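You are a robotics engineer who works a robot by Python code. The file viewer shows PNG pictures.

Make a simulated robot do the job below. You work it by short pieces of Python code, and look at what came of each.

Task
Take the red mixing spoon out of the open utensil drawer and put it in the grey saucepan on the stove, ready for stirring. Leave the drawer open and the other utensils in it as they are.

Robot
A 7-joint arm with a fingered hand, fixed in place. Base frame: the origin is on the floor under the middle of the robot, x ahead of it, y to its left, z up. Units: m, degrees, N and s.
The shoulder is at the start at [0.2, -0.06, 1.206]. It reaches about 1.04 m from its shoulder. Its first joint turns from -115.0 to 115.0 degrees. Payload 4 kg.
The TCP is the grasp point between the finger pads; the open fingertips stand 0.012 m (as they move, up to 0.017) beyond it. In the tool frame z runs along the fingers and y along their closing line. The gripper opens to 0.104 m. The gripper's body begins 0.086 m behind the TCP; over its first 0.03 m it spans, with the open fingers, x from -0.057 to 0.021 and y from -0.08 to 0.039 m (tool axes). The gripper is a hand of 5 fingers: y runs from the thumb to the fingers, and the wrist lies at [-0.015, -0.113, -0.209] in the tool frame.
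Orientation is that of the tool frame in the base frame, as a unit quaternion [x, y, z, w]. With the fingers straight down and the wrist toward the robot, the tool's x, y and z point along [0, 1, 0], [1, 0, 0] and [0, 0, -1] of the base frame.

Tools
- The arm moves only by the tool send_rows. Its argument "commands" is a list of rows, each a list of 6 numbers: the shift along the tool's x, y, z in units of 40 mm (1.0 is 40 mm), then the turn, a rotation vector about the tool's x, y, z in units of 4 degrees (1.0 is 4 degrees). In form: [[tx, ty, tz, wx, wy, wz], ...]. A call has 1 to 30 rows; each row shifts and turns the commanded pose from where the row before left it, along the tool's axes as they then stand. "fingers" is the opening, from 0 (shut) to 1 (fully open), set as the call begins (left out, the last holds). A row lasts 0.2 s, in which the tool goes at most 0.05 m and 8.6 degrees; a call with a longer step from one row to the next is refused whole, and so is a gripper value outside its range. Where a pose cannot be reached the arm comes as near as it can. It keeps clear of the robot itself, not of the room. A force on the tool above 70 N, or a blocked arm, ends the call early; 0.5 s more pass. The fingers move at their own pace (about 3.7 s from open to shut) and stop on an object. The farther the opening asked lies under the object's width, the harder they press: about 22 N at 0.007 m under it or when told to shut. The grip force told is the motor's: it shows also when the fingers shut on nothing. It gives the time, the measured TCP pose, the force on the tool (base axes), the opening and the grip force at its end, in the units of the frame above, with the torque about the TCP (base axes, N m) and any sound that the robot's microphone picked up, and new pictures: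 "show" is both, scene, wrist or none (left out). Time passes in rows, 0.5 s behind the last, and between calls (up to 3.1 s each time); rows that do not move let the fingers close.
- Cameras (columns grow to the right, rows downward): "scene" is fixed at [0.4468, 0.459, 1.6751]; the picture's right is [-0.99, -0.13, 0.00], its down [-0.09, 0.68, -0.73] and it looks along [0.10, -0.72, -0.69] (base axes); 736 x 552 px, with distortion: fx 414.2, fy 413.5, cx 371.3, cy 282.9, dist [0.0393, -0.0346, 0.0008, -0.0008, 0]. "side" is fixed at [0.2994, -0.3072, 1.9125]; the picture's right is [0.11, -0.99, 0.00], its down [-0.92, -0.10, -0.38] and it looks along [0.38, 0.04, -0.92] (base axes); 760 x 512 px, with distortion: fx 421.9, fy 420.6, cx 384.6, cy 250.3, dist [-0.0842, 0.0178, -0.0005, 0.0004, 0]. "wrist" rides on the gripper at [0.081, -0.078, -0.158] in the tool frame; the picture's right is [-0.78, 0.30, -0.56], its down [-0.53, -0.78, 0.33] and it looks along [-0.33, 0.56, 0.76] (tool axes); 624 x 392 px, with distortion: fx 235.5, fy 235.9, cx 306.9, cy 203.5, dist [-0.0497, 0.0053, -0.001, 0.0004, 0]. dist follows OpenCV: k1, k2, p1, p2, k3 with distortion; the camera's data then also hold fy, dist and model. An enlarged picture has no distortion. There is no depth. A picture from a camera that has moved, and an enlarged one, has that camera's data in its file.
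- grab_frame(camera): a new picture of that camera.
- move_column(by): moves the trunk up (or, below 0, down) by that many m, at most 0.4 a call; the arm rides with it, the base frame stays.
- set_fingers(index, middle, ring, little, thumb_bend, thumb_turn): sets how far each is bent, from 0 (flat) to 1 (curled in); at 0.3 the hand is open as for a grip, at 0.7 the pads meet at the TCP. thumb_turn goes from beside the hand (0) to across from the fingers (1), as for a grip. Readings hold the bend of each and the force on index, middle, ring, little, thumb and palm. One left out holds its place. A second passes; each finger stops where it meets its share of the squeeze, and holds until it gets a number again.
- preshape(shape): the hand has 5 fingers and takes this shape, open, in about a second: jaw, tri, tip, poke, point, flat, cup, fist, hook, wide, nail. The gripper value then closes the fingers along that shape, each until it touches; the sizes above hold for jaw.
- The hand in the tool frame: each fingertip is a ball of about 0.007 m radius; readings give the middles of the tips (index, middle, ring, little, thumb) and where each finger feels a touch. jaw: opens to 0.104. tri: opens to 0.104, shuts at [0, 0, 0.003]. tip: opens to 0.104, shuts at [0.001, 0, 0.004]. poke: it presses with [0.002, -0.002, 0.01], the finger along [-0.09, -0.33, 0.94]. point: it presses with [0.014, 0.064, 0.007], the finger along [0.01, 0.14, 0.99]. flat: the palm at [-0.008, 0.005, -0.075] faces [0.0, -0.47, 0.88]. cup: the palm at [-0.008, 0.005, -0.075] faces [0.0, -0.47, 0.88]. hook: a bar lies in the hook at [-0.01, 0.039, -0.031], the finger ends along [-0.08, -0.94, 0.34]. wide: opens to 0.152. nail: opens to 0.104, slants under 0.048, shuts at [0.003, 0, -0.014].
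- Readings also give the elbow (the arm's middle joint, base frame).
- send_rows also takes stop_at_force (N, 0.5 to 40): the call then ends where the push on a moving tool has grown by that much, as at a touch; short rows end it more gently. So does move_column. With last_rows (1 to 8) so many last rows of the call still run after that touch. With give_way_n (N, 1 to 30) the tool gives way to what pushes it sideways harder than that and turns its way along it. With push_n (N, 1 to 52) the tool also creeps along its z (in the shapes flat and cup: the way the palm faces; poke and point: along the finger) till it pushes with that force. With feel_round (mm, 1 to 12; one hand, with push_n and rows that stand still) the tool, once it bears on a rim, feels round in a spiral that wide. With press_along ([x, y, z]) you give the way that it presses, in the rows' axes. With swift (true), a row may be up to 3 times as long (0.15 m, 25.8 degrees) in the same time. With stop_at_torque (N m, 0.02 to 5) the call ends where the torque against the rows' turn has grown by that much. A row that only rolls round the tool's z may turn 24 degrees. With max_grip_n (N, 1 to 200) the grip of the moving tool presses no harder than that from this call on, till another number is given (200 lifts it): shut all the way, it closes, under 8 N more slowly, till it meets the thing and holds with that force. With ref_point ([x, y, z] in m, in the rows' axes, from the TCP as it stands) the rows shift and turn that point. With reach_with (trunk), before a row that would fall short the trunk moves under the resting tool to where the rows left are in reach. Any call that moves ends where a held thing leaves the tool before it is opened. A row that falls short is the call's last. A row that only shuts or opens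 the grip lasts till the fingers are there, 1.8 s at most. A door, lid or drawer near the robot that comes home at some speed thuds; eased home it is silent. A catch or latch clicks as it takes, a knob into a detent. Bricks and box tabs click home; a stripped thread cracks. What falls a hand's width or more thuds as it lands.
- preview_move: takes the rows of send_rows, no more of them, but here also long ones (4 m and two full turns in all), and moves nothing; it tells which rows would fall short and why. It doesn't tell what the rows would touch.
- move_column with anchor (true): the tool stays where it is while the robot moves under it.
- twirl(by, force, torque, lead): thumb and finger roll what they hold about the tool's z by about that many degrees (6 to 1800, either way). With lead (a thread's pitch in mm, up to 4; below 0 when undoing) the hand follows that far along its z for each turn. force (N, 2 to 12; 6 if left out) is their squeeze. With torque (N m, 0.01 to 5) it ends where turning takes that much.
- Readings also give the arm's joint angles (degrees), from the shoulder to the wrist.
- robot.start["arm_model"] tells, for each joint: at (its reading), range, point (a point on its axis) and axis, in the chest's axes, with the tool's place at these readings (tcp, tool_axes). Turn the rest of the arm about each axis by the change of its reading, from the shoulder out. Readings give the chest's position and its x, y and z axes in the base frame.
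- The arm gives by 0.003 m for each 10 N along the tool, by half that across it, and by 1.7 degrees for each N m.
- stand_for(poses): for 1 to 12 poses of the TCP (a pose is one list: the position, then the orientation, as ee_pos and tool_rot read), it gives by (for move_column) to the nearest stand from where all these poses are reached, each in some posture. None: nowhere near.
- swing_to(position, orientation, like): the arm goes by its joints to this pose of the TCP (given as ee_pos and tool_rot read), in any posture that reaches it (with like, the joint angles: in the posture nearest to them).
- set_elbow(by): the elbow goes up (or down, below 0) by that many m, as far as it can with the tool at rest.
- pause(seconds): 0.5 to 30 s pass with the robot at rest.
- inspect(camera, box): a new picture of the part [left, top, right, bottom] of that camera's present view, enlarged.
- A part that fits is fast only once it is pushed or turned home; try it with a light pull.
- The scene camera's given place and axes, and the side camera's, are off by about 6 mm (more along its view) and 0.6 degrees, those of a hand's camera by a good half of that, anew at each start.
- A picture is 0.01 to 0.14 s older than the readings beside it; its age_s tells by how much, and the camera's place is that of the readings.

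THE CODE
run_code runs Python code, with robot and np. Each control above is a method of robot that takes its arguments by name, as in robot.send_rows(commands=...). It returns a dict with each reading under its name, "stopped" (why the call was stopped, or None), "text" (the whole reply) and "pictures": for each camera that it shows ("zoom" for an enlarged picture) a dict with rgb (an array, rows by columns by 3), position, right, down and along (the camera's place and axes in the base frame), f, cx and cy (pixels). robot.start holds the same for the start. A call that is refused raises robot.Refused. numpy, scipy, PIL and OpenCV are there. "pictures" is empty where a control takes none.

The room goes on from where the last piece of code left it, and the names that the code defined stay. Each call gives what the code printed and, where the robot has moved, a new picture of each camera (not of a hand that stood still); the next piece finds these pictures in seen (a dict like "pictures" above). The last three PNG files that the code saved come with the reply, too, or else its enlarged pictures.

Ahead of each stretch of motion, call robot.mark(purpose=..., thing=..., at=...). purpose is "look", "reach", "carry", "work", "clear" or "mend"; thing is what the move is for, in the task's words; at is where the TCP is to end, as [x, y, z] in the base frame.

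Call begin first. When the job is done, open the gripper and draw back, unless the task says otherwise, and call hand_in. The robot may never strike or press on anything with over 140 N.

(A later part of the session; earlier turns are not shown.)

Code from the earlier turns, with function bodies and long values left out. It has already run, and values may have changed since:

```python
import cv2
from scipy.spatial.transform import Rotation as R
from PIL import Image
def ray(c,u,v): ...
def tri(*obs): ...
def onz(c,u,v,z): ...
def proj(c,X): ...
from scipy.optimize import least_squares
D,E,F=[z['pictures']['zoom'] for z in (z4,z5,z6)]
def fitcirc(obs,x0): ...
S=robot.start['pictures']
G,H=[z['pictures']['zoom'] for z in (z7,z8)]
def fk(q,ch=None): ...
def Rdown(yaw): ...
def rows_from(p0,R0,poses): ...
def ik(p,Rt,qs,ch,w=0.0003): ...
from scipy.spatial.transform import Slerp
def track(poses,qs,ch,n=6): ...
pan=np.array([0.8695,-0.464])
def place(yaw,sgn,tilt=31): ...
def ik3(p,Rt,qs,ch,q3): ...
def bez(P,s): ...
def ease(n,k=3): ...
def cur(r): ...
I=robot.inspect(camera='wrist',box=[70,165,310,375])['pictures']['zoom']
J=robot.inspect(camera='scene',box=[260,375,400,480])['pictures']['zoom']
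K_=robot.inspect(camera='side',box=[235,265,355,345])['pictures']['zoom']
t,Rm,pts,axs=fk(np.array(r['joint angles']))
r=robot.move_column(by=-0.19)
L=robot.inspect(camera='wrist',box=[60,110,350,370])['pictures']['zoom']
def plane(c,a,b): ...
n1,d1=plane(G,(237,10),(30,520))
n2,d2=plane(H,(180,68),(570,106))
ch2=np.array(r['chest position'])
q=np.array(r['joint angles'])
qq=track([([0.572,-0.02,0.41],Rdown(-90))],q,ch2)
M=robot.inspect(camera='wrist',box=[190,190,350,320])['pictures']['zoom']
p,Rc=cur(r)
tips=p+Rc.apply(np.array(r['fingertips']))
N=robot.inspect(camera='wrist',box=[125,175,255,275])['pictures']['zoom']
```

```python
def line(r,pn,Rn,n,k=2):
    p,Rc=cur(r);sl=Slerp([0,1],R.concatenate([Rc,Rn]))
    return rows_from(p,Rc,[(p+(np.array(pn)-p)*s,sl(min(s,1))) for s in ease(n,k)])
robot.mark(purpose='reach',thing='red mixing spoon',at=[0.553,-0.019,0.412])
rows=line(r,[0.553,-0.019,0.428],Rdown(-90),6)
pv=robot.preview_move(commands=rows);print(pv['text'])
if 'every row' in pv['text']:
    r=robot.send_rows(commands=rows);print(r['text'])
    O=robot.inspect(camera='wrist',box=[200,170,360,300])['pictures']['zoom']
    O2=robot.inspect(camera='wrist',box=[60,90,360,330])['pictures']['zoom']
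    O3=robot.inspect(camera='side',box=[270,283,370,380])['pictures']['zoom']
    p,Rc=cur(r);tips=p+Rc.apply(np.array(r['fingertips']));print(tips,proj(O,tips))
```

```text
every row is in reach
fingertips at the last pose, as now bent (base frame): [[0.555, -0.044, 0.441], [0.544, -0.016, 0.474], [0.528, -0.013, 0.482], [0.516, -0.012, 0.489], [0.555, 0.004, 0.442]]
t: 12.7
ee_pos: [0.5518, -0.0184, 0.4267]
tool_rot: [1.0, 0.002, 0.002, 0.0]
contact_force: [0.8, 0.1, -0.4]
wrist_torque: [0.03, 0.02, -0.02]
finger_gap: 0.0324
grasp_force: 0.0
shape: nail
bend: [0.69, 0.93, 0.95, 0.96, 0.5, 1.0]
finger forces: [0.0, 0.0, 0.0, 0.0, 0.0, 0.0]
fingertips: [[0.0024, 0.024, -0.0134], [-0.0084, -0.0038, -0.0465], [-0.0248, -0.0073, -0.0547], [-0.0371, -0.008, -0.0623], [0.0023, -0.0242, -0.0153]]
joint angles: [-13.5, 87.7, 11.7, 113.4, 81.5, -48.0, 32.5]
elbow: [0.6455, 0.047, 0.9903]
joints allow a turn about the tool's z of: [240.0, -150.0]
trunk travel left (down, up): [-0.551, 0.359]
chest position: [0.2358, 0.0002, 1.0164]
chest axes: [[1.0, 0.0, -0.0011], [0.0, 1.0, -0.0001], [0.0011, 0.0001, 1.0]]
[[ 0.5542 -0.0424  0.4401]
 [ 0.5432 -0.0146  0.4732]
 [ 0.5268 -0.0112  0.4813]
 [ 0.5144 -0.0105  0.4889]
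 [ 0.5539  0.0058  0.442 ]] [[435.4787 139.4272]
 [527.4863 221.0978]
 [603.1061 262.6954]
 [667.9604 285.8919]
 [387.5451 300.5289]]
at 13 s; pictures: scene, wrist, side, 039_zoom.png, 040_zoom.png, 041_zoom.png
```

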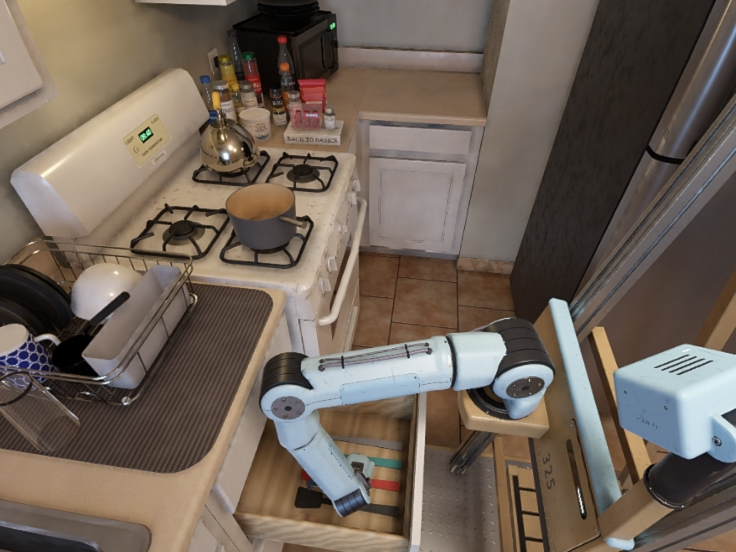

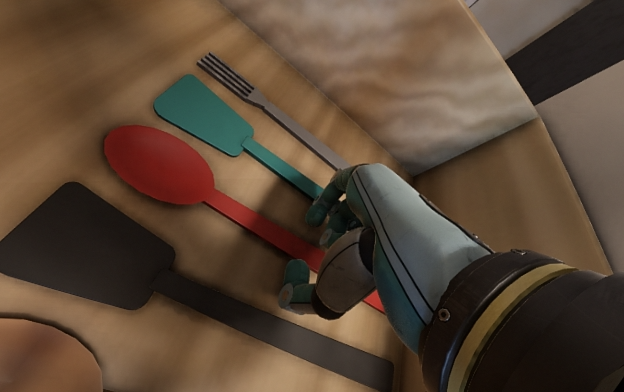

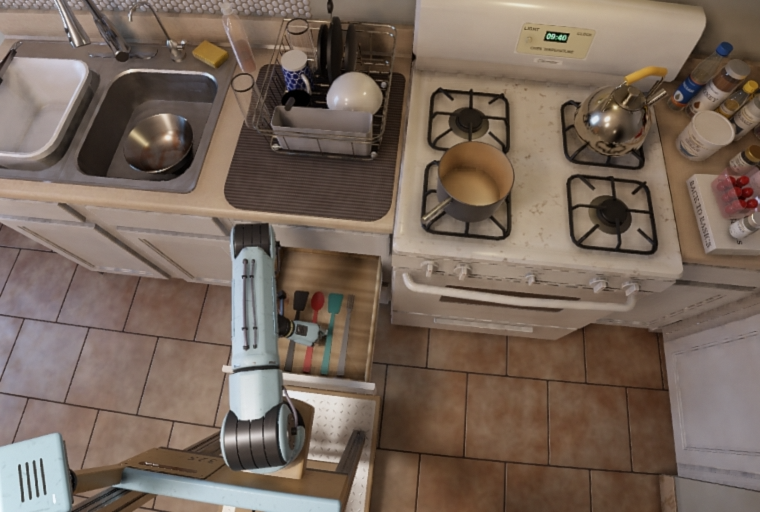

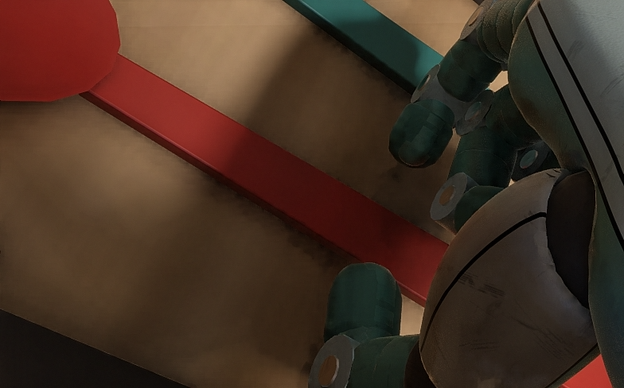

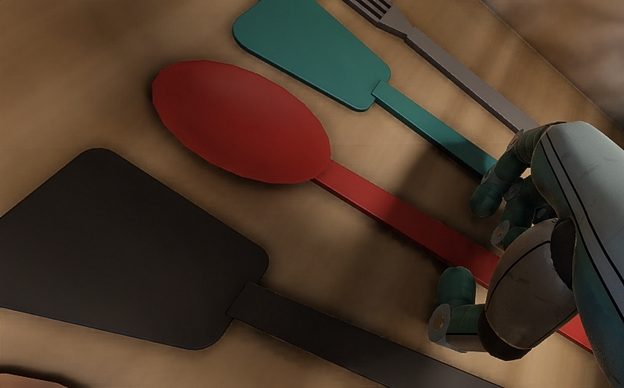

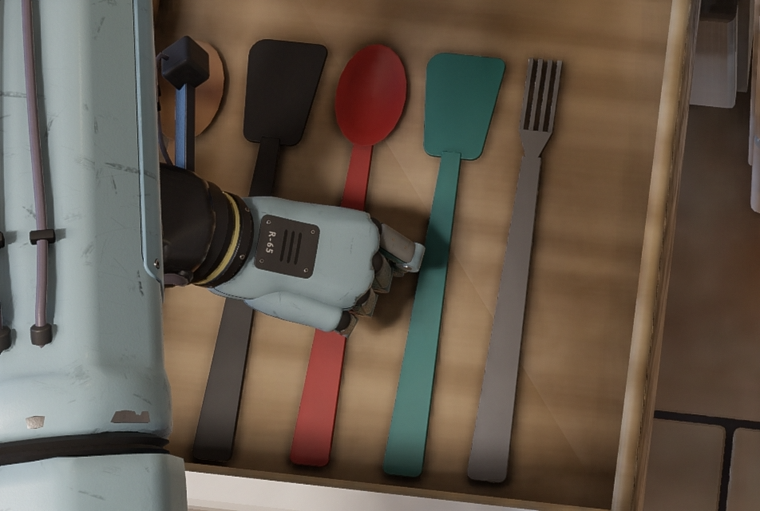

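```python
print('red neck',tri((I,311,165),(N,394,211),(O,119,53)),tri((I,304,178),(N,368,252),(O,81,94)))
print('black',tri((I,268,234),(M,25,299),(O2,249,282)))
print('teal',tri((I,345,110),(N,490,43),(O2,381,80)))
print('red tip',tri((I,226,139),(N,94,106),(O2,156,76)))
print('tips seen',onz(O,418,145,0.4401),onz(O,365,296,0.442))
for z in (0.420,0.424):
  print(z,[onz(O,*uv,z) for uv in [(119,53),(89,90),(447,243),(424,297)]])
```

```text
red neck (array([ 0.6362, -0.0228,  0.422 ]), [0.0009, 0.0004, 0.0006]) (array([ 0.6363, -0.0103,  0.4193]), [0.0005, 0.0005, 0.001])
black (array([0.6352, 0.0408, 0.425 ]), [0.001, 0.0006, 0.0016])
teal (array([ 0.638 , -0.085 ,  0.4181]), [0.0004, 0.0005, 0.0003])
red tip (array([ 0.7067, -0.0122,  0.4222]), [0.0009, 0.0017, 0.0014])
tips seen [ 0.5588 -0.0376  0.4401] [0.56   0.0075 0.442 ]
0.42 [array([ 0.6357, -0.024 ,  0.42  ]), array([ 0.6364, -0.0115,  0.42  ]), array([ 0.5285, -0.0274,  0.42  ]), array([ 0.5309, -0.0088,  0.42  ])]
0.424 [array([ 0.6356, -0.022 ,  0.424 ]), array([ 0.6363, -0.0098,  0.424 ]), array([ 0.531 , -0.0253,  0.424 ]), array([ 0.5334, -0.0072,  0.424 ])]
at 13 s; pictures: none, as the robot has not moved
```

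```python
r=robot.send_rows(commands=line(r,[0.552,-0.0200,0.4135],Rdown(-90),3,1),stop_at_force=4);print(r['ee_pos'],r['contact_force'],r['stopped'])
r=robot.send_rows(commands=[[0]*6]*5,push_n=3);print(r['text'])
O=robot.inspect(camera='wrist',box=[200,170,360,300])['pictures']['zoom']
```

```text
[0.5533, -0.0199, 0.4134] [-0.1, -0.5, 0.6] None
t: 14.9
ee_pos: [0.552, -0.0216, 0.4124]
tool_rot: [1.0, -0.002, -0.002, 0.001]
contact_force: [0.0, -0.8, 3.8]
mean force: [0.09, 0.0, 2.53]
wrist_torque: [-0.05, -0.02, 0.03]
finger_gap: 0.0323
grasp_force: 0.1
shape: nail
bend: [0.7, 0.93, 0.95, 0.96, 0.5, 1.0]
finger forces: [3.3, 0.0, 0.1, 0.0, 0.2, 0.0]
fingertips: [[0.0018, 0.0242, -0.0137], [-0.0084, -0.0038, -0.0465], [-0.0248, -0.0073, -0.0547], [-0.0371, -0.008, -0.0623], [0.0023, -0.0242, -0.0153]]
touch: [[0.0058, 0.019, -0.0073], -, -, -, [0.002, -0.0237, -0.0071]]
joint angles: [-13.2, 89.4, 11.4, 111.1, 82.3, -47.7, 31.1]
elbow: [0.6468, 0.0448, 0.9791]
joints allow a turn about the tool's z of: [240.0, -140.0]
trunk travel left (down, up): [-0.551, 0.359]
chest position: [0.2357, 0.0002, 1.0165]
chest axes: [[1.0, 0.0, -0.001], [0.0, 1.0, -0.0001], [0.001, 0.0001, 1.0]]
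at 15 s; pictures: scene, wrist, side, 045_zoom.png
```

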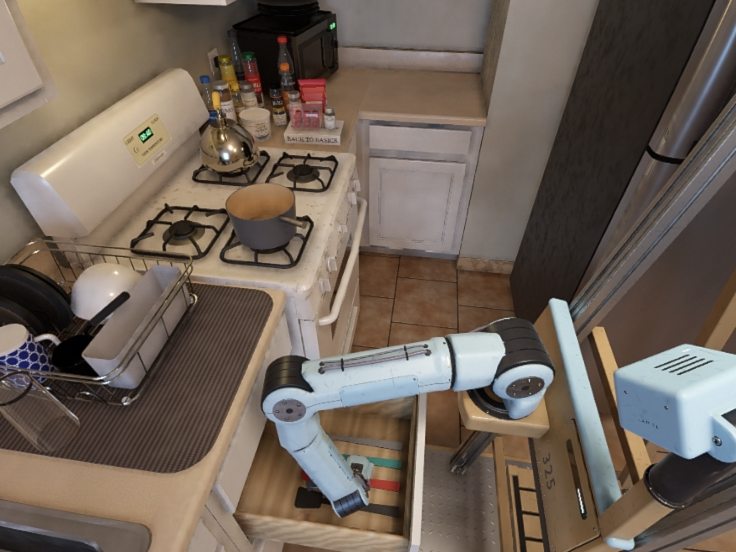

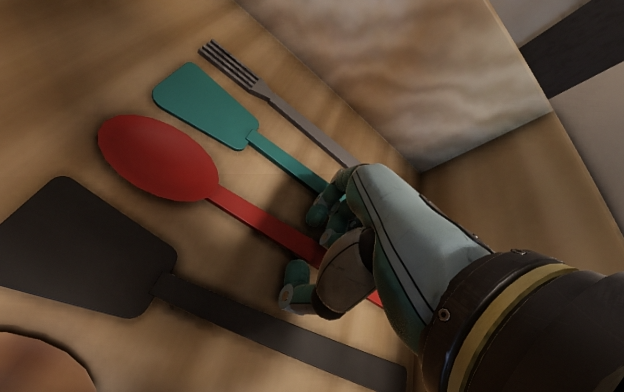

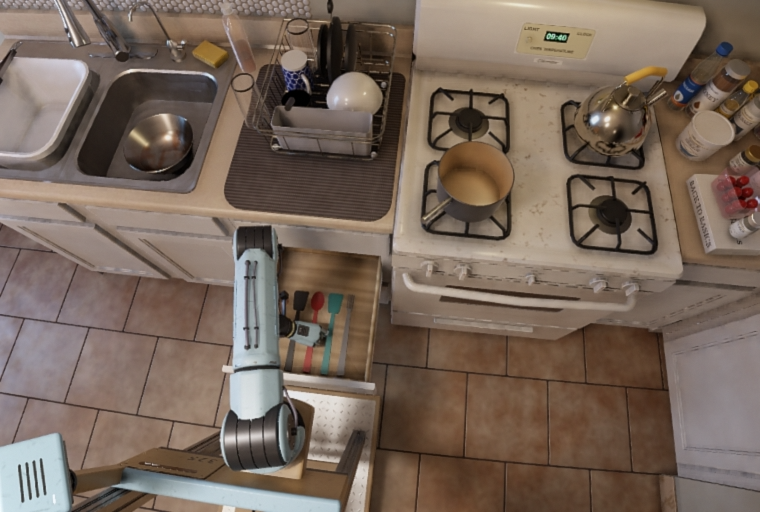

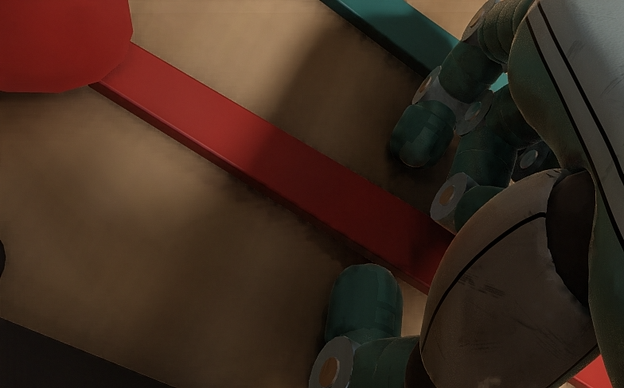

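```python
r=robot.send_rows(commands=[[0]*6]*5,fingers=0,max_grip_n=5,push_n=3);print(r['text'])
O=robot.inspect(camera='wrist',box=[200,170,360,300])['pictures']['zoom']
Image.fromarray((255*(O['rgb']/255.)**0.6).astype(np.uint8)).resize((936,582)).save('grip.png')
```

```text
t: 17.3
ee_pos: [0.5521, -0.0216, 0.4128]
tool_rot: [1.0, -0.002, -0.002, 0.001]
contact_force: [-0.3, 0.2, 3.7]
mean force: [-0.16, 0.25, 3.36]
wrist_torque: [0.02, 0.02, 0.02]
finger_gap: 0.0131
grasp_force: 5.5
shape: nail
bend: [0.73, 0.99, 1.0, 1.0, 0.5, 1.0]
finger forces: [8.7, 0.0, 0.1, 0.0, 7.0, 0.0]
fingertips: [[0.0031, 0.0131, -0.0135], [-0.009, -0.003, -0.0559], [-0.0253, -0.0064, -0.0634], [-0.0372, -0.0059, -0.0697], [0.0022, -0.0159, -0.0149]]
touch: [[0.0005, 0.0085, -0.0092], -, -, -, [0.0008, -0.0111, -0.0093]]
joint angles: [-13.2, 89.4, 11.4, 111.1, 82.2, -47.6, 31.1]
elbow: [0.6467, 0.0441, 0.9796]
joints allow a turn about the tool's z of: [240.0, -140.0]
trunk travel left (down, up): [-0.551, 0.359]
chest position: [0.2357, 0.0002, 1.0165]
chest axes: [[1.0, 0.0, -0.001], [0.0, 1.0, -0.0001], [0.001, 0.0001, 1.0]]
at 17 s; pictures: scene, wrist, side, grip.png
```

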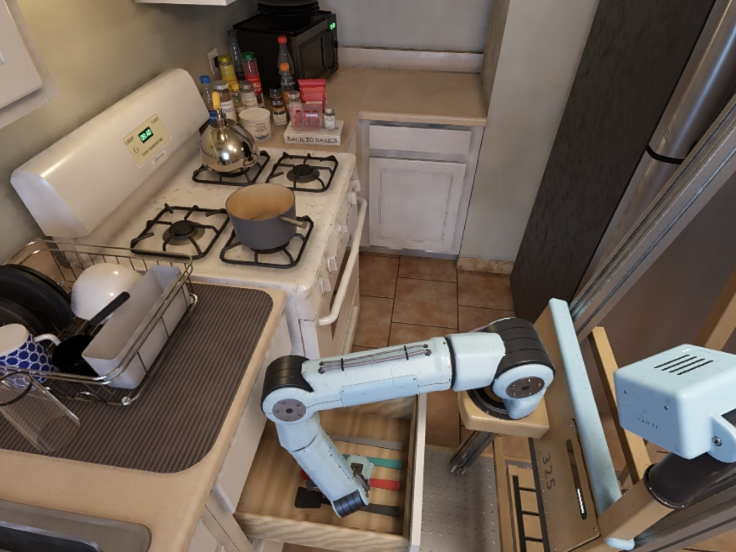

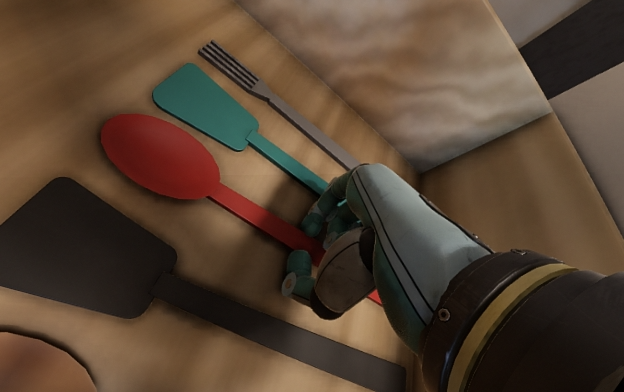

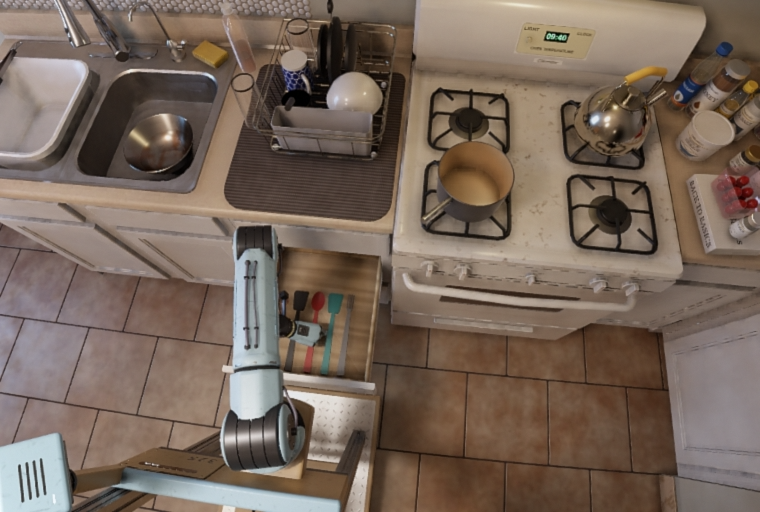

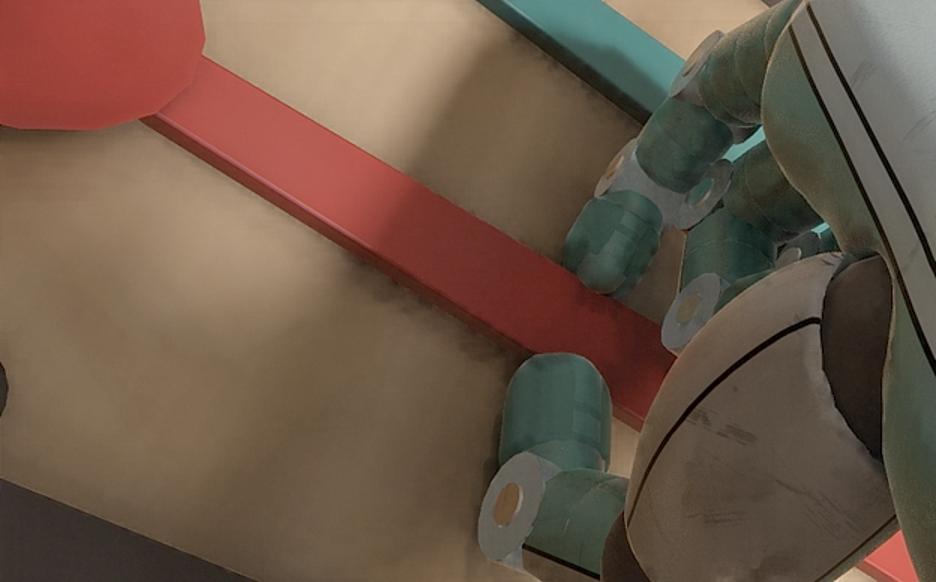

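```python
robot.mark(purpose='carry',thing='red mixing spoon',at=[0.82,-0.485,1.045])
r=robot.send_rows(commands=[[0,0,-0.2,0,0,0]]*6);print(r['text'])
O=robot.inspect(camera='wrist',box=[80,90,400,330])['pictures']['zoom']
Image.fromarray((255*(O['rgb']/255.)**0.6).astype(np.uint8)).resize((936,582)).save('grip.png')
```

```text
t: 18.9
ee_pos: [0.5534, -0.0201, 0.4594]
tool_rot: [1.0, -0.002, -0.002, 0.0]
contact_force: [0.6, -0.5, -0.6]
wrist_torque: [-0.03, 0.01, 0.01]
finger_gap: 0.013
grasp_force: 4.6
shape: nail
bend: [0.73, 1.0, 1.0, 1.0, 0.5, 1.0]
finger forces: [4.8, 0.0, 0.0, 0.0, 4.7, 0.0]
fingertips: [[0.0031, 0.0131, -0.0135], [-0.0094, -0.0029, -0.0566], [-0.0249, -0.0062, -0.0644], [-0.0372, -0.0059, -0.0697], [0.0029, -0.0163, -0.0144]]
touch: [[0.0, 0.0087, -0.0094], -, -, -, [0.0012, -0.0112, -0.0092]]
joint angles: [-12.6, 83.1, 12.2, 117.5, 83.1, -48.0, 31.3]
elbow: [0.647, 0.0417, 1.0262]
joints allow a turn about the tool's z of: [240.0, -180.0]
trunk travel left (down, up): [-0.551, 0.359]
chest position: [0.2358, 0.0001, 1.0164]
chest axes: [[1.0, 0.0, -0.0011], [0.0, 1.0, 0.0], [0.0011, 0.0, 1.0]]
at 19 s; pictures: scene, wrist, side, grip.png
```

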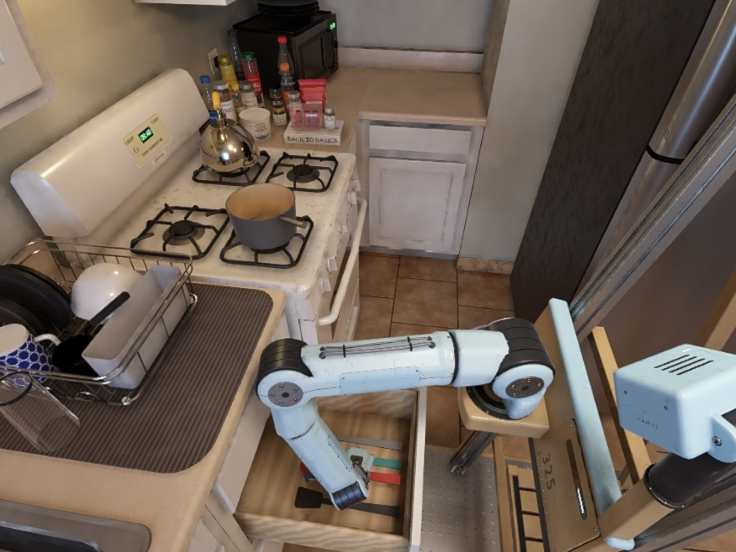

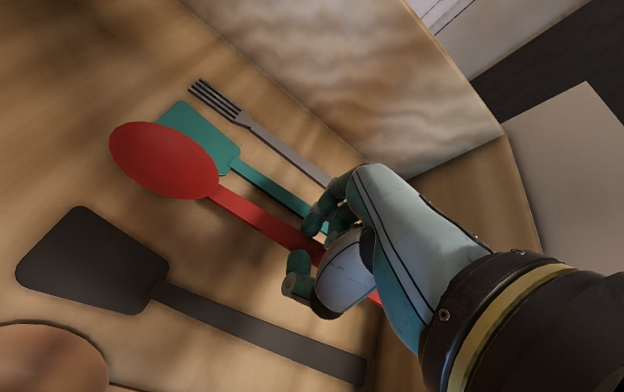

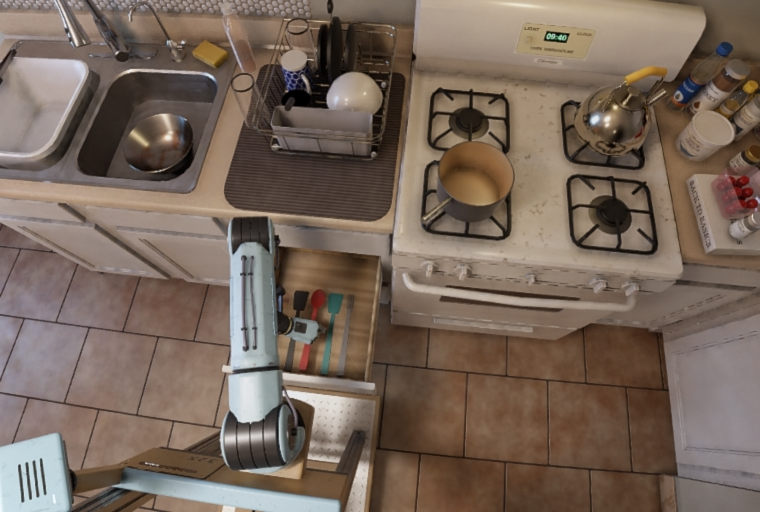

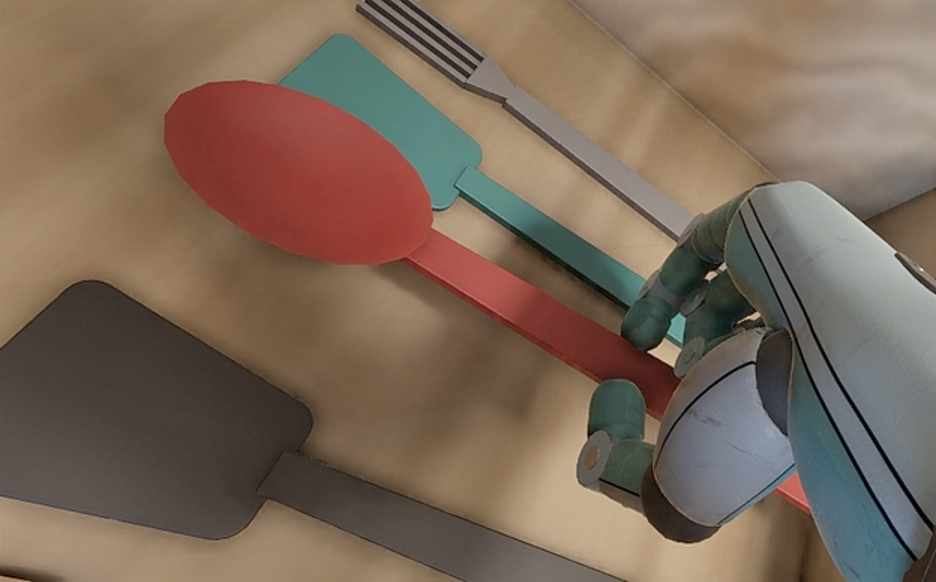

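```python
def redmask(im):
    a=im.astype(float);return (a[...,0]>1.9*a[...,1])&(a[...,0]>1.9*a[...,2])&(a[...,0]>45)&(a[...,2]>0.65*a[...,1])
def bowlstat(c):
    m=redmask(c['rgb']).astype(np.uint8);m=cv2.morphologyEx(m,cv2.MORPH_OPEN,np.ones((3,3)))
    n,lab,st,ce=cv2.connectedComponentsWithStats(m);i=1+st[1:,4].argmax();return st[i],ce[i].round(1)
print(bowlstat(O))
O4=robot.inspect(camera='wrist',box=[80,90,400,330]);print(O4.get('t'));O4=O4['pictures']['zoom'];print(bowlstat(O4))
p,Rc=cur(r)
def ontoolplane(c,u,v,r,y):
    p,Rc=cur(r);o,d=ray(c,u,v);o=Rc.inv().apply(o-p);d=Rc.inv().apply(d);return (o+d*(y-o[1])/d[1]).round(4)
for y in (0,-0.003,-0.006):print(ontoolplane(O,114,68,r,y),ontoolplane(O,280,161,r,y))
robot.inspect(camera='scene',box=[292,430,420,520])
robot.inspect(camera='side',box=[270,283,370,380]);
```

```text
(array([  111,    55,   304,   192, 19313], dtype=int32), array([230.5, 133.9]))
None
(array([  109,    55,   310,   193, 19467], dtype=int32), array([231.3, 134.4]))
[0.1514 0.     0.0011] [ 0.0816  0.     -0.0049]
[ 0.1486 -0.003  -0.005 ] [ 0.0815 -0.003  -0.0109]
[ 0.1459 -0.006  -0.0112] [ 0.0815 -0.006  -0.0168]
at 19 s; pictures: 053_zoom.png, 054_zoom.png, 055_zoom.png
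```

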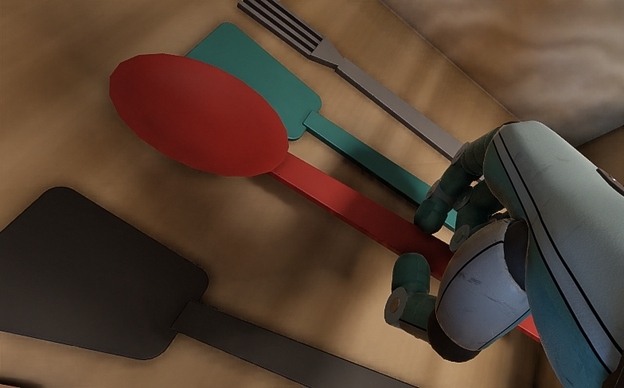

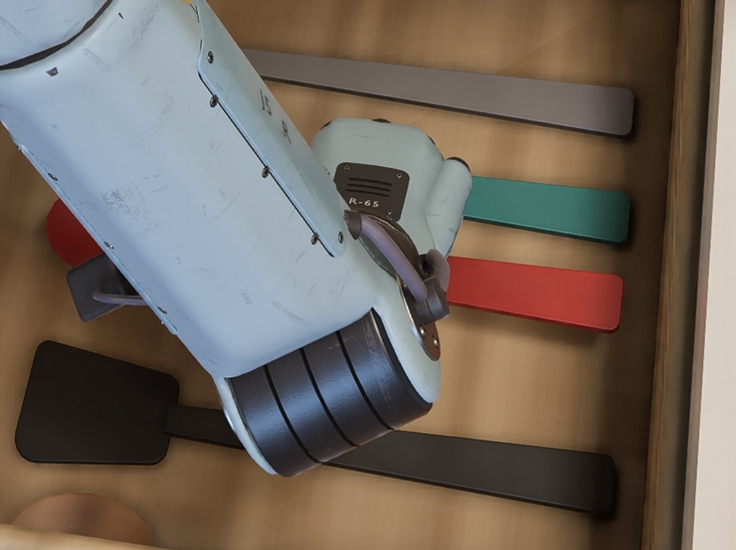

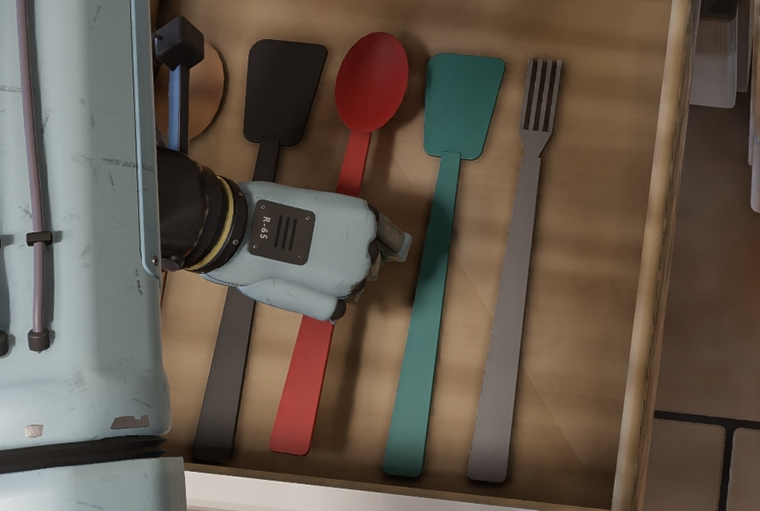

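```python
from scipy.interpolate import CubicSpline
p,Rc=cur(r)
tip_t=np.array([0.153,-0.001,-0.002]);end_t=np.array([-0.133,-0.001,-0.018])
yawP=-65
def Rp(yaw,tilt):return Rdown(yaw)*R.from_euler('y',-tilt,degrees=True)
bh=np.array([np.cos(np.radians(yawP+90)),np.sin(np.radians(yawP+90))])
Rh=Rp(yawP,30);ph=np.r_[pan+0.05*bh,1.11]-Rh.apply(tip_t);print(ph)
WP=np.array([p,[0.567,-0.02,0.62],[0.556,-0.02,0.84],[0.56,-0.09,1.04],[0.65,-0.29,1.185],ph])
u=np.r_[0,np.cumsum(np.linalg.norm(np.diff(WP,axis=0),axis=1))];cs=CubicSpline(u/u[-1],WP,bc_type='natural')
def sm(x):x=np.clip(x,0,1);return x*x*(3-2*x)
poses=[(cs(s),Rp(-90+(yawP+90)*sm((s-0.35)/0.65),30*sm((s-0.55)/0.45))) for s in ease(30,4)]
rows=rows_from(p,Rc,poses);print(np.linalg.norm(np.array(rows)[:,:3],axis=1).max()*0.04)
for pp,RR in poses[::2]:print(pp.round(3),'tip',(pp+RR.apply(tip_t)).round(3),'end',(pp+RR.apply(end_t)).round(3))
track(poses[1::2],np.array(r['joint angles']),np.array(r['chest position']),n=2)
print(robot.preview_move(commands=rows)['text'])
print('rack corner',tri((S['scene'],190,262),(S['side'],381,138)))
```

```text
[ 0.7942 -0.5002  1.1848]
0.044037947841101203
[ 0.554 -0.02   0.468] tip [ 0.707 -0.019  0.47 ] end [ 0.421 -0.019  0.486]
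[ 0.559 -0.021  0.51 ] tip [ 0.712 -0.02   0.512] end [ 0.426 -0.02   0.528]
[ 0.566 -0.021  0.587] tip [ 0.719 -0.02   0.589] end [ 0.433 -0.02   0.605]
[ 0.567 -0.018  0.672] tip [ 0.72  -0.017  0.674] end [ 0.434 -0.017  0.69 ]
[ 0.562 -0.016  0.758] tip [ 0.715 -0.015  0.76 ] end [ 0.429 -0.015  0.776]
[ 0.556 -0.02   0.843] tip [ 0.709 -0.019  0.845] end [ 0.423 -0.019  0.861]
[ 0.552 -0.038  0.928] tip [ 0.705 -0.035  0.93 ] end [ 0.419 -0.039  0.946]
[ 0.555 -0.07   1.008] tip [ 0.708 -0.06   1.01 ] end [ 0.423 -0.077  1.026]
[ 0.569 -0.119  1.077] tip [ 0.721 -0.1    1.078] end [ 0.437 -0.135  1.096]
[ 0.594 -0.182  1.133] tip [ 0.744 -0.151  1.124] end [ 0.465 -0.207  1.16 ]
[ 0.629 -0.253  1.172] tip [ 0.774 -0.211  1.146] end [ 0.506 -0.286  1.214]
[ 0.671 -0.325  1.192] tip [ 0.808 -0.274  1.146] end [ 0.557 -0.364  1.251]
[ 0.718 -0.395  1.196] tip [ 0.846 -0.34   1.133] end [ 0.614 -0.438  1.269]
[ 0.763 -0.458  1.191] tip [ 0.885 -0.401  1.118] end [ 0.665 -0.502  1.271]
[ 0.789 -0.493  1.186] tip [ 0.91  -0.436  1.111] end [ 0.692 -0.537  1.268]
[ 0.556 -0.02   0.485] [-14.  80.  11. 120.  84. -46.  31.] 0.0 elbow [0.65 0.05 1.06] wrist [0.54 0.09 0.69] ax6 [ 0.86  0.41 -0.31]
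[ 0.563 -0.021  0.545] [-14.  71.  11. 126.  89. -45.  27.] 0.0 elbow [0.63 0.05 1.12] wrist [0.55 0.09 0.75] ax6 [ 0.89  0.37 -0.28]
[ 0.567 -0.02   0.63 ] [-14.  58.  12. 133.  97. -45.  19.] 0.0 elbow [0.6  0.04 1.21] wrist [0.55 0.09 0.84] ax6 [ 0.95  0.26 -0.2 ]
[ 0.565 -0.016  0.715] [-13.  44.  14. 138. 109. -46.   7.] 0.0 elbow [0.55 0.03 1.3 ] wrist [0.55 0.1  0.92] ax6 [ 0.99  0.1  -0.07]
[ 0.559 -0.017  0.8  ] [-13.  29.  16. 141. 122. -49.  -8.] 0.0 elbow [0.47 0.   1.37] wrist [0.54 0.1  1.01] ax6 [ 0.99 -0.11  0.09]
[ 0.553 -0.027  0.886] [-12.  14.  15. 141. 134. -55. -26.] 0.0 elbow [ 0.37 -0.02  1.42] wrist [0.54 0.09 1.1 ] ax6 [ 0.9  -0.34  0.26]
[ 0.553 -0.052  0.969] [-12.   1.  10. 139. 140. -61. -43.] 0.0 elbow [ 0.28 -0.04  1.44] wrist [0.53 0.06 1.18] ax6 [ 0.74 -0.52  0.41]
[ 0.561 -0.093  1.044] [-10.  -8.   4. 134. 140. -67. -61.] 0.0 elbow [ 0.22 -0.06  1.44] wrist [0.54 0.02 1.25] ax6 [ 0.55 -0.65  0.52]
[ 0.581 -0.149  1.107] [ -7. -10.  -3. 126. 139. -69. -79.] 0.0 elbow [ 0.2  -0.06  1.44] wrist [ 0.55 -0.04  1.32] ax6 [ 0.33 -0.74  0.58]
[ 0.611 -0.217  1.155] [ -1.  -6.  -8. 114. 139. -70. -98.] 0.0 elbow [ 0.23 -0.06  1.44] wrist [ 0.59 -0.1   1.36] ax6 [ 0.12 -0.78  0.61]
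[ 0.649 -0.289  1.185] [   5.    2.  -10.  101.  140.  -70. -116.] 0.0 elbow [ 0.29 -0.07  1.44] wrist [ 0.65 -0.17  1.39] ax6 [-0.05 -0.77  0.63]
[ 0.694 -0.36   1.196] [  12.   13.   -9.   88.  139.  -71. -129.] 0.0 elbow [ 0.36 -0.09  1.42] wrist [ 0.71 -0.23  1.4 ] ax6 [-0.16 -0.73  0.67]
[ 0.743 -0.43   1.194] [  19.   24.   -8.   72.  138.  -73. -140.] 0.0 elbow [ 0.43 -0.13  1.39] wrist [ 0.77 -0.29  1.39] ax6 [-0.24 -0.67  0.7 ]
[ 0.779 -0.479  1.188] [  23.   33.   -6.   59.  138.  -75. -146.] 0.0 elbow [ 0.48 -0.17  1.35] wrist [ 0.81 -0.34  1.38] ax6 [-0.31 -0.64  0.7 ]
[ 0.794 -0.5    1.185] [  25.   38.   -4.   52.  138.  -77. -148.] 0.0 elbow [ 0.5  -0.18  1.33] wrist [ 0.83 -0.36  1.37] ax6 [-0.34 -0.63  0.7 ]
every row is in reach
fingertips at the last pose, as now bent (base frame): [[0.806, -0.507, 1.196], [0.81, -0.488, 1.24], [0.799, -0.489, 1.254], [0.792, -0.493, 1.264], [0.795, -0.481, 1.197]]
rack corner (array([ 0.9662, -0.2261,  1.0388]), [0.0013, 0.0013])
at 19 s; pictures: scene, wrist, side
```

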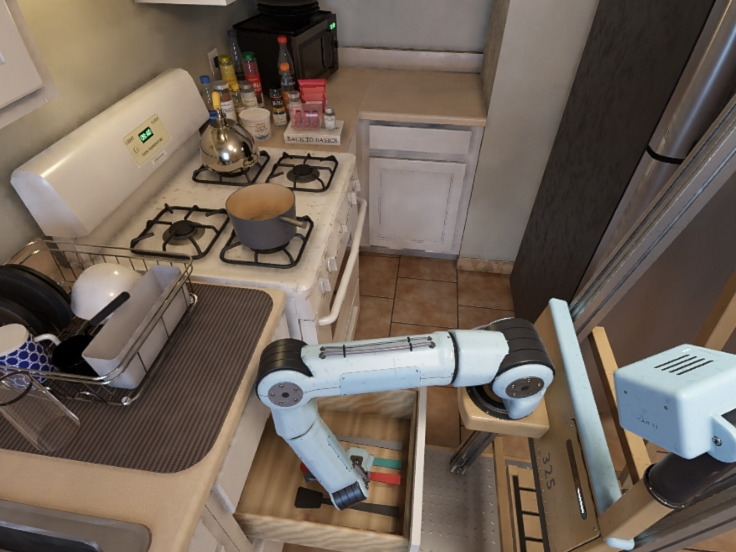

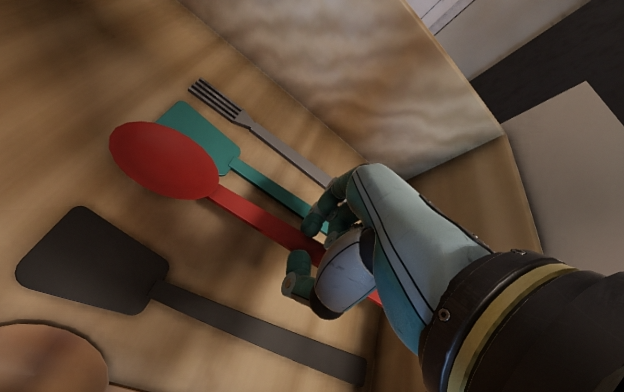

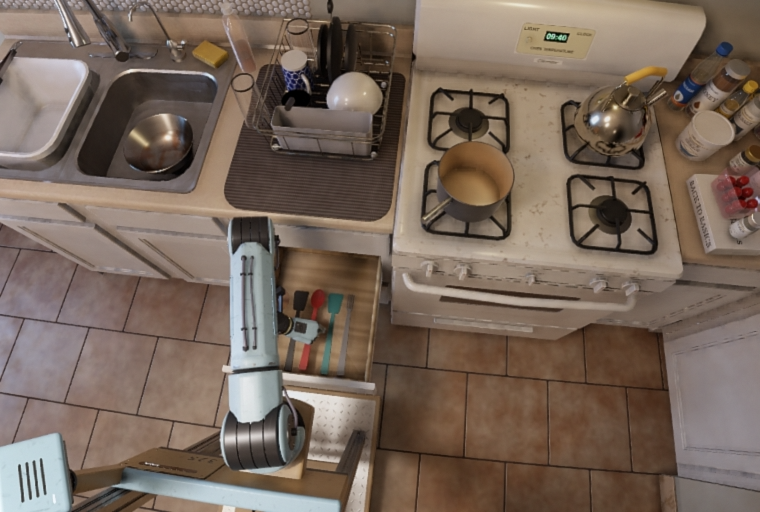

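```python
def posat(s):return (cs(s),Rp(-90+(yawP+90)*sm((s-0.35)/0.65),30*sm((s-0.55)/0.45)))
def bowlc(c):
    m=redmask(c['rgb']).astype(np.uint8);m[:,300:]=0;m=cv2.morphologyEx(m,cv2.MORPH_OPEN,cv2.getStructuringElement(cv2.MORPH_ELLIPSE,(29,29)))
    yy,xx=np.nonzero(m);return np.array([xx.mean(),yy.mean()]) if len(xx) else np.array([1e3,1e3])
b0=bowlc(seen['wrist']);print(b0)
s1=0.58
r=robot.send_rows(commands=rows_from(p,Rc,[posat(s1*s) for s in ease(19,3)]),show='wrist');print(r['text'])
Wmid=r['pictures']['wrist'];b1=bowlc(Wmid);print(b1)
if not r['stopped'] and np.linalg.norm(b1-b0)<20:
    p,Rc=cur(r)
    r=robot.send_rows(commands=rows_from(p,Rc,[posat(s1+(1-s1)*s) for s in ease(15,3)]));print(r['text'])
    P1=robot.inspect(camera='wrist',box=[0,90,400,392])['pictures']['zoom']
    P2=robot.inspect(camera='scene',box=[205,85,385,260])['pictures']['zoom']
    P3=robot.inspect(camera='side',box=[405,120,585,280])['pictures']['zoom']
```

```text
[164.0453 160.6313]
t: 23.2
ee_pos: [0.5684, -0.1232, 1.0815]
tool_rot: [0.998, 0.063, -0.001, 0.0]
contact_force: [0.1, 0.2, 0.0]
wrist_torque: [0.03, -0.01, 0.01]
finger_gap: 0.013
grasp_force: 4.8
shape: nail
bend: [0.73, 1.0, 1.0, 1.0, 0.5, 1.0]
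finger forces: [5.3, 0.0, 0.0, 0.0, 5.4, 0.0]
fingertips: [[0.0031, 0.0131, -0.0135], [-0.0094, -0.0029, -0.0566], [-0.025, -0.0054, -0.0645], [-0.0372, -0.0059, -0.0697], [0.0024, -0.0165, -0.0148]]
touch: [[0.0009, 0.0077, -0.0088], -, -, -, [0.0004, -0.0111, -0.0082]]
joint angles: [14.0, -11.6, 20.0, 130.0, 143.0, -65.0, -74.4]
elbow: [0.1898, -0.0342, 1.4397]
joints allow a turn about the tool's z of: [70.0, -20.0]
trunk travel left (down, up): [-0.551, 0.359]
chest position: [0.2354, -0.0001, 1.0165]
chest axes: [[1.0, 0.0, -0.0007], [0.0, 1.0, 0.0002], [0.0007, -0.0002, 1.0]]
[160.7871 164.6332]
t: 27.1
ee_pos: [0.7933, -0.5003, 1.1847]
tool_rot: [0.942, 0.211, -0.252, 0.058]
contact_force: [0.6, -0.2, -0.2]
wrist_torque: [0.0, 0.0, 0.01]
finger_gap: 0.013
grasp_force: 4.7
shape: nail
bend: [0.73, 1.0, 1.0, 1.0, 0.5, 1.0]
finger forces: [5.2, 0.0, 0.1, 0.0, 5.2, 0.1]
fingertips: [[0.0031, 0.0131, -0.0135], [-0.0094, -0.0029, -0.0566], [-0.025, -0.0054, -0.0645], [-0.0372, -0.0059, -0.0697], [0.0024, -0.0165, -0.0148]]
touch: [[-0.0005, 0.0074, -0.0077], -, -, -, [0.0004, -0.01, -0.0081]]
joint angles: [29.7, 36.8, 6.4, 53.0, 131.1, -78.4, -145.4]
elbow: [0.4846, -0.1981, 1.3339]
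joints allow a turn about the tool's z of: [50.0, -30.0]
trunk travel left (down, up): [-0.551, 0.359]
chest position: [0.2358, -0.001, 1.016]
chest axes: [[1.0, 0.0, -0.0011], [0.0, 1.0, 0.0008], [0.0011, -0.0008, 1.0]]
at 27 s; pictures: scene, wrist, side, 060_zoom.png, 061_zoom.png, 062_zoom.png
```

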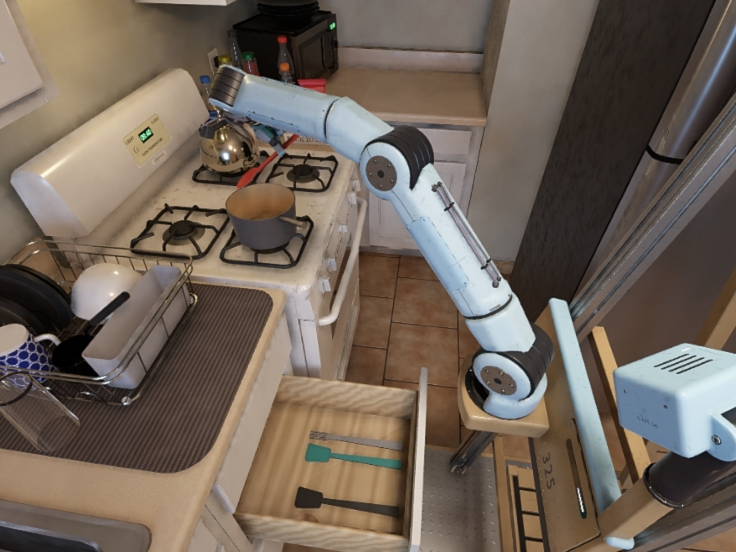

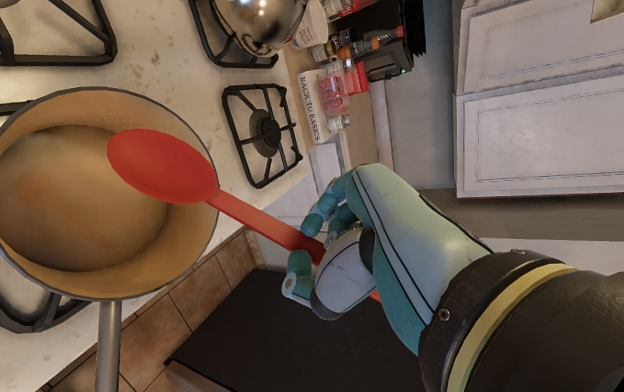

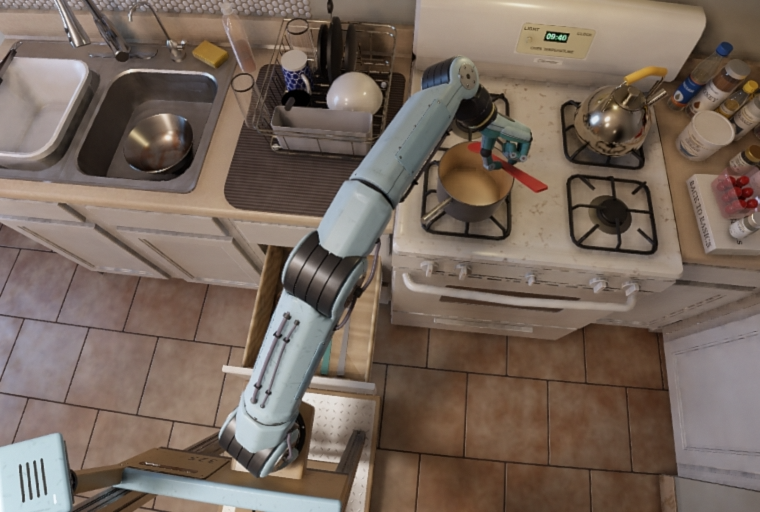

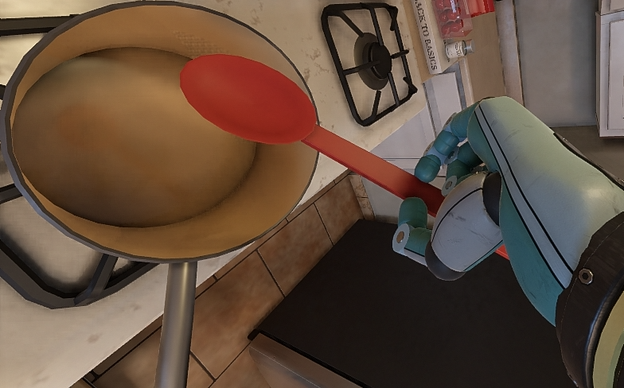

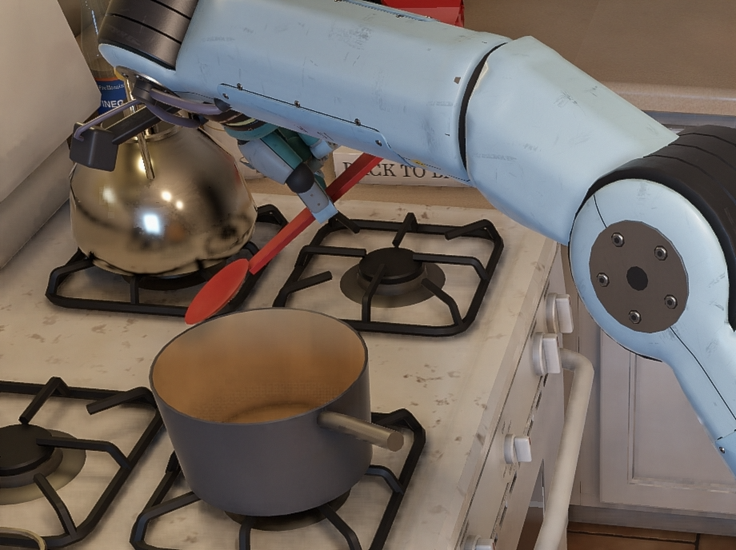

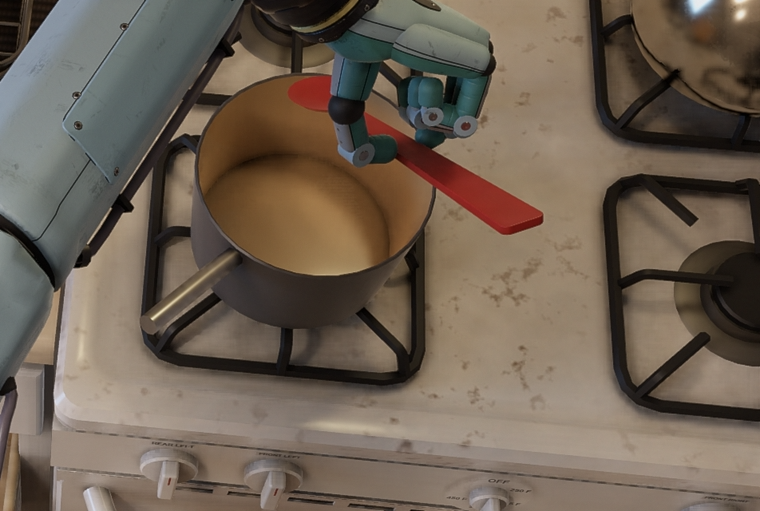

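```python
p,Rc=cur(r)
T,e=tri((P2,187,322),(P3,291,87));print('tip',T,e,Rc.inv().apply(T-p))
T3,e=tri((P2,187,322),(P3,291,87),(P1,183,69));print('tip3',T3,e,Rc.inv().apply(T3-p))
Nk,e=tri((P2,251,266),(P1,311,133));print('neck',Nk,e,Rc.inv().apply(Nk-p))
Tj,e=tri((P2,392,441),(P3,149,324));print('pan handle',Tj,e)
rimP=[(2,125),(12,75),(45,35),(95,10),(150,1),(210,9),(265,38),(305,85),(320,140),(308,187),(270,230),(220,255),(160,263),(100,253),(45,220),(12,172)]
for z in (1.06,1.065,1.07,1.075):
    X=np.array([onz(P1,u_,v_,z) for u_,v_ in rimP])
    s=least_squares(lambda a:np.hypot(X[:,0]-a[0],X[:,1]-a[1])-a[2],[0.87,-0.46,0.09]);print(z,s.x,np.std(s.fun))
botP=[(14,125),(30,85),(70,57),(125,46),(175,52),(256,150),(240,190),(195,217),(135,227),(80,215),(35,185)]
botE2=[(255,213),(290,182),(340,167),(400,170),(455,197),(495,240),(510,290)]
print('inner floor',fitcirc([(P1,botP),(E,botE2),(D,[(290,269),(330,251),(385,243),(430,249)])],[0.87,-0.46,0.97,0.08]))
print('inner floor fixed',fitcirc([(E,botE2),(D,[(290,269),(330,251),(385,243),(430,249)])],[0.87,-0.46,0.97,0.08]))
pin=p+Rc.apply([0,-0.001,-0.008]);print('pinch',pin,proj(P2,pin),proj(P3,pin))
Q1=robot.inspect(camera='scene',box=[225,120,315,200])['pictures']['zoom']
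Q2=robot.inspect(camera='side',box=[455,125,560,200])['pictures']['zoom']
```

```text
tip [ 0.9092 -0.4349  1.1192] [0.0035, 0.0035] [ 0.1477 -0.0098 -0.0096]
tip3 [ 0.9072 -0.4332  1.1207] [0.0042, 0.0031, 0.0016] [ 0.146  -0.0122 -0.0104]
neck [ 0.8595 -0.4568  1.1608] [0.003, 0.003] [ 0.0799 -0.0111 -0.0185]
pan handle [ 0.7213 -0.3473  1.0818] [0.0011, 0.0011]
1.06 [ 0.8638 -0.4593  0.086 ] 0.0005066998453337756
1.065 [ 0.8645 -0.4572  0.084 ] 0.0004943763341070582
1.07 [ 0.8652 -0.455   0.0821] 0.0004988489411789067
1.075 [ 0.8659 -0.4529  0.0801] 0.000479232182440106
inner floor (array([ 0.8666, -0.4605,  0.9787,  0.0765]), np.float64(0.0028))
inner floor fixed (array([ 0.8704, -0.4635,  0.9736,  0.0789]), np.float64(0.0016))
pinch [ 0.7965 -0.4977  1.1916] [[333.5914 214.5896]] [[403.984  164.9281]]
at 27 s; pictures: 064_zoom.png, 065_zoom.png
```

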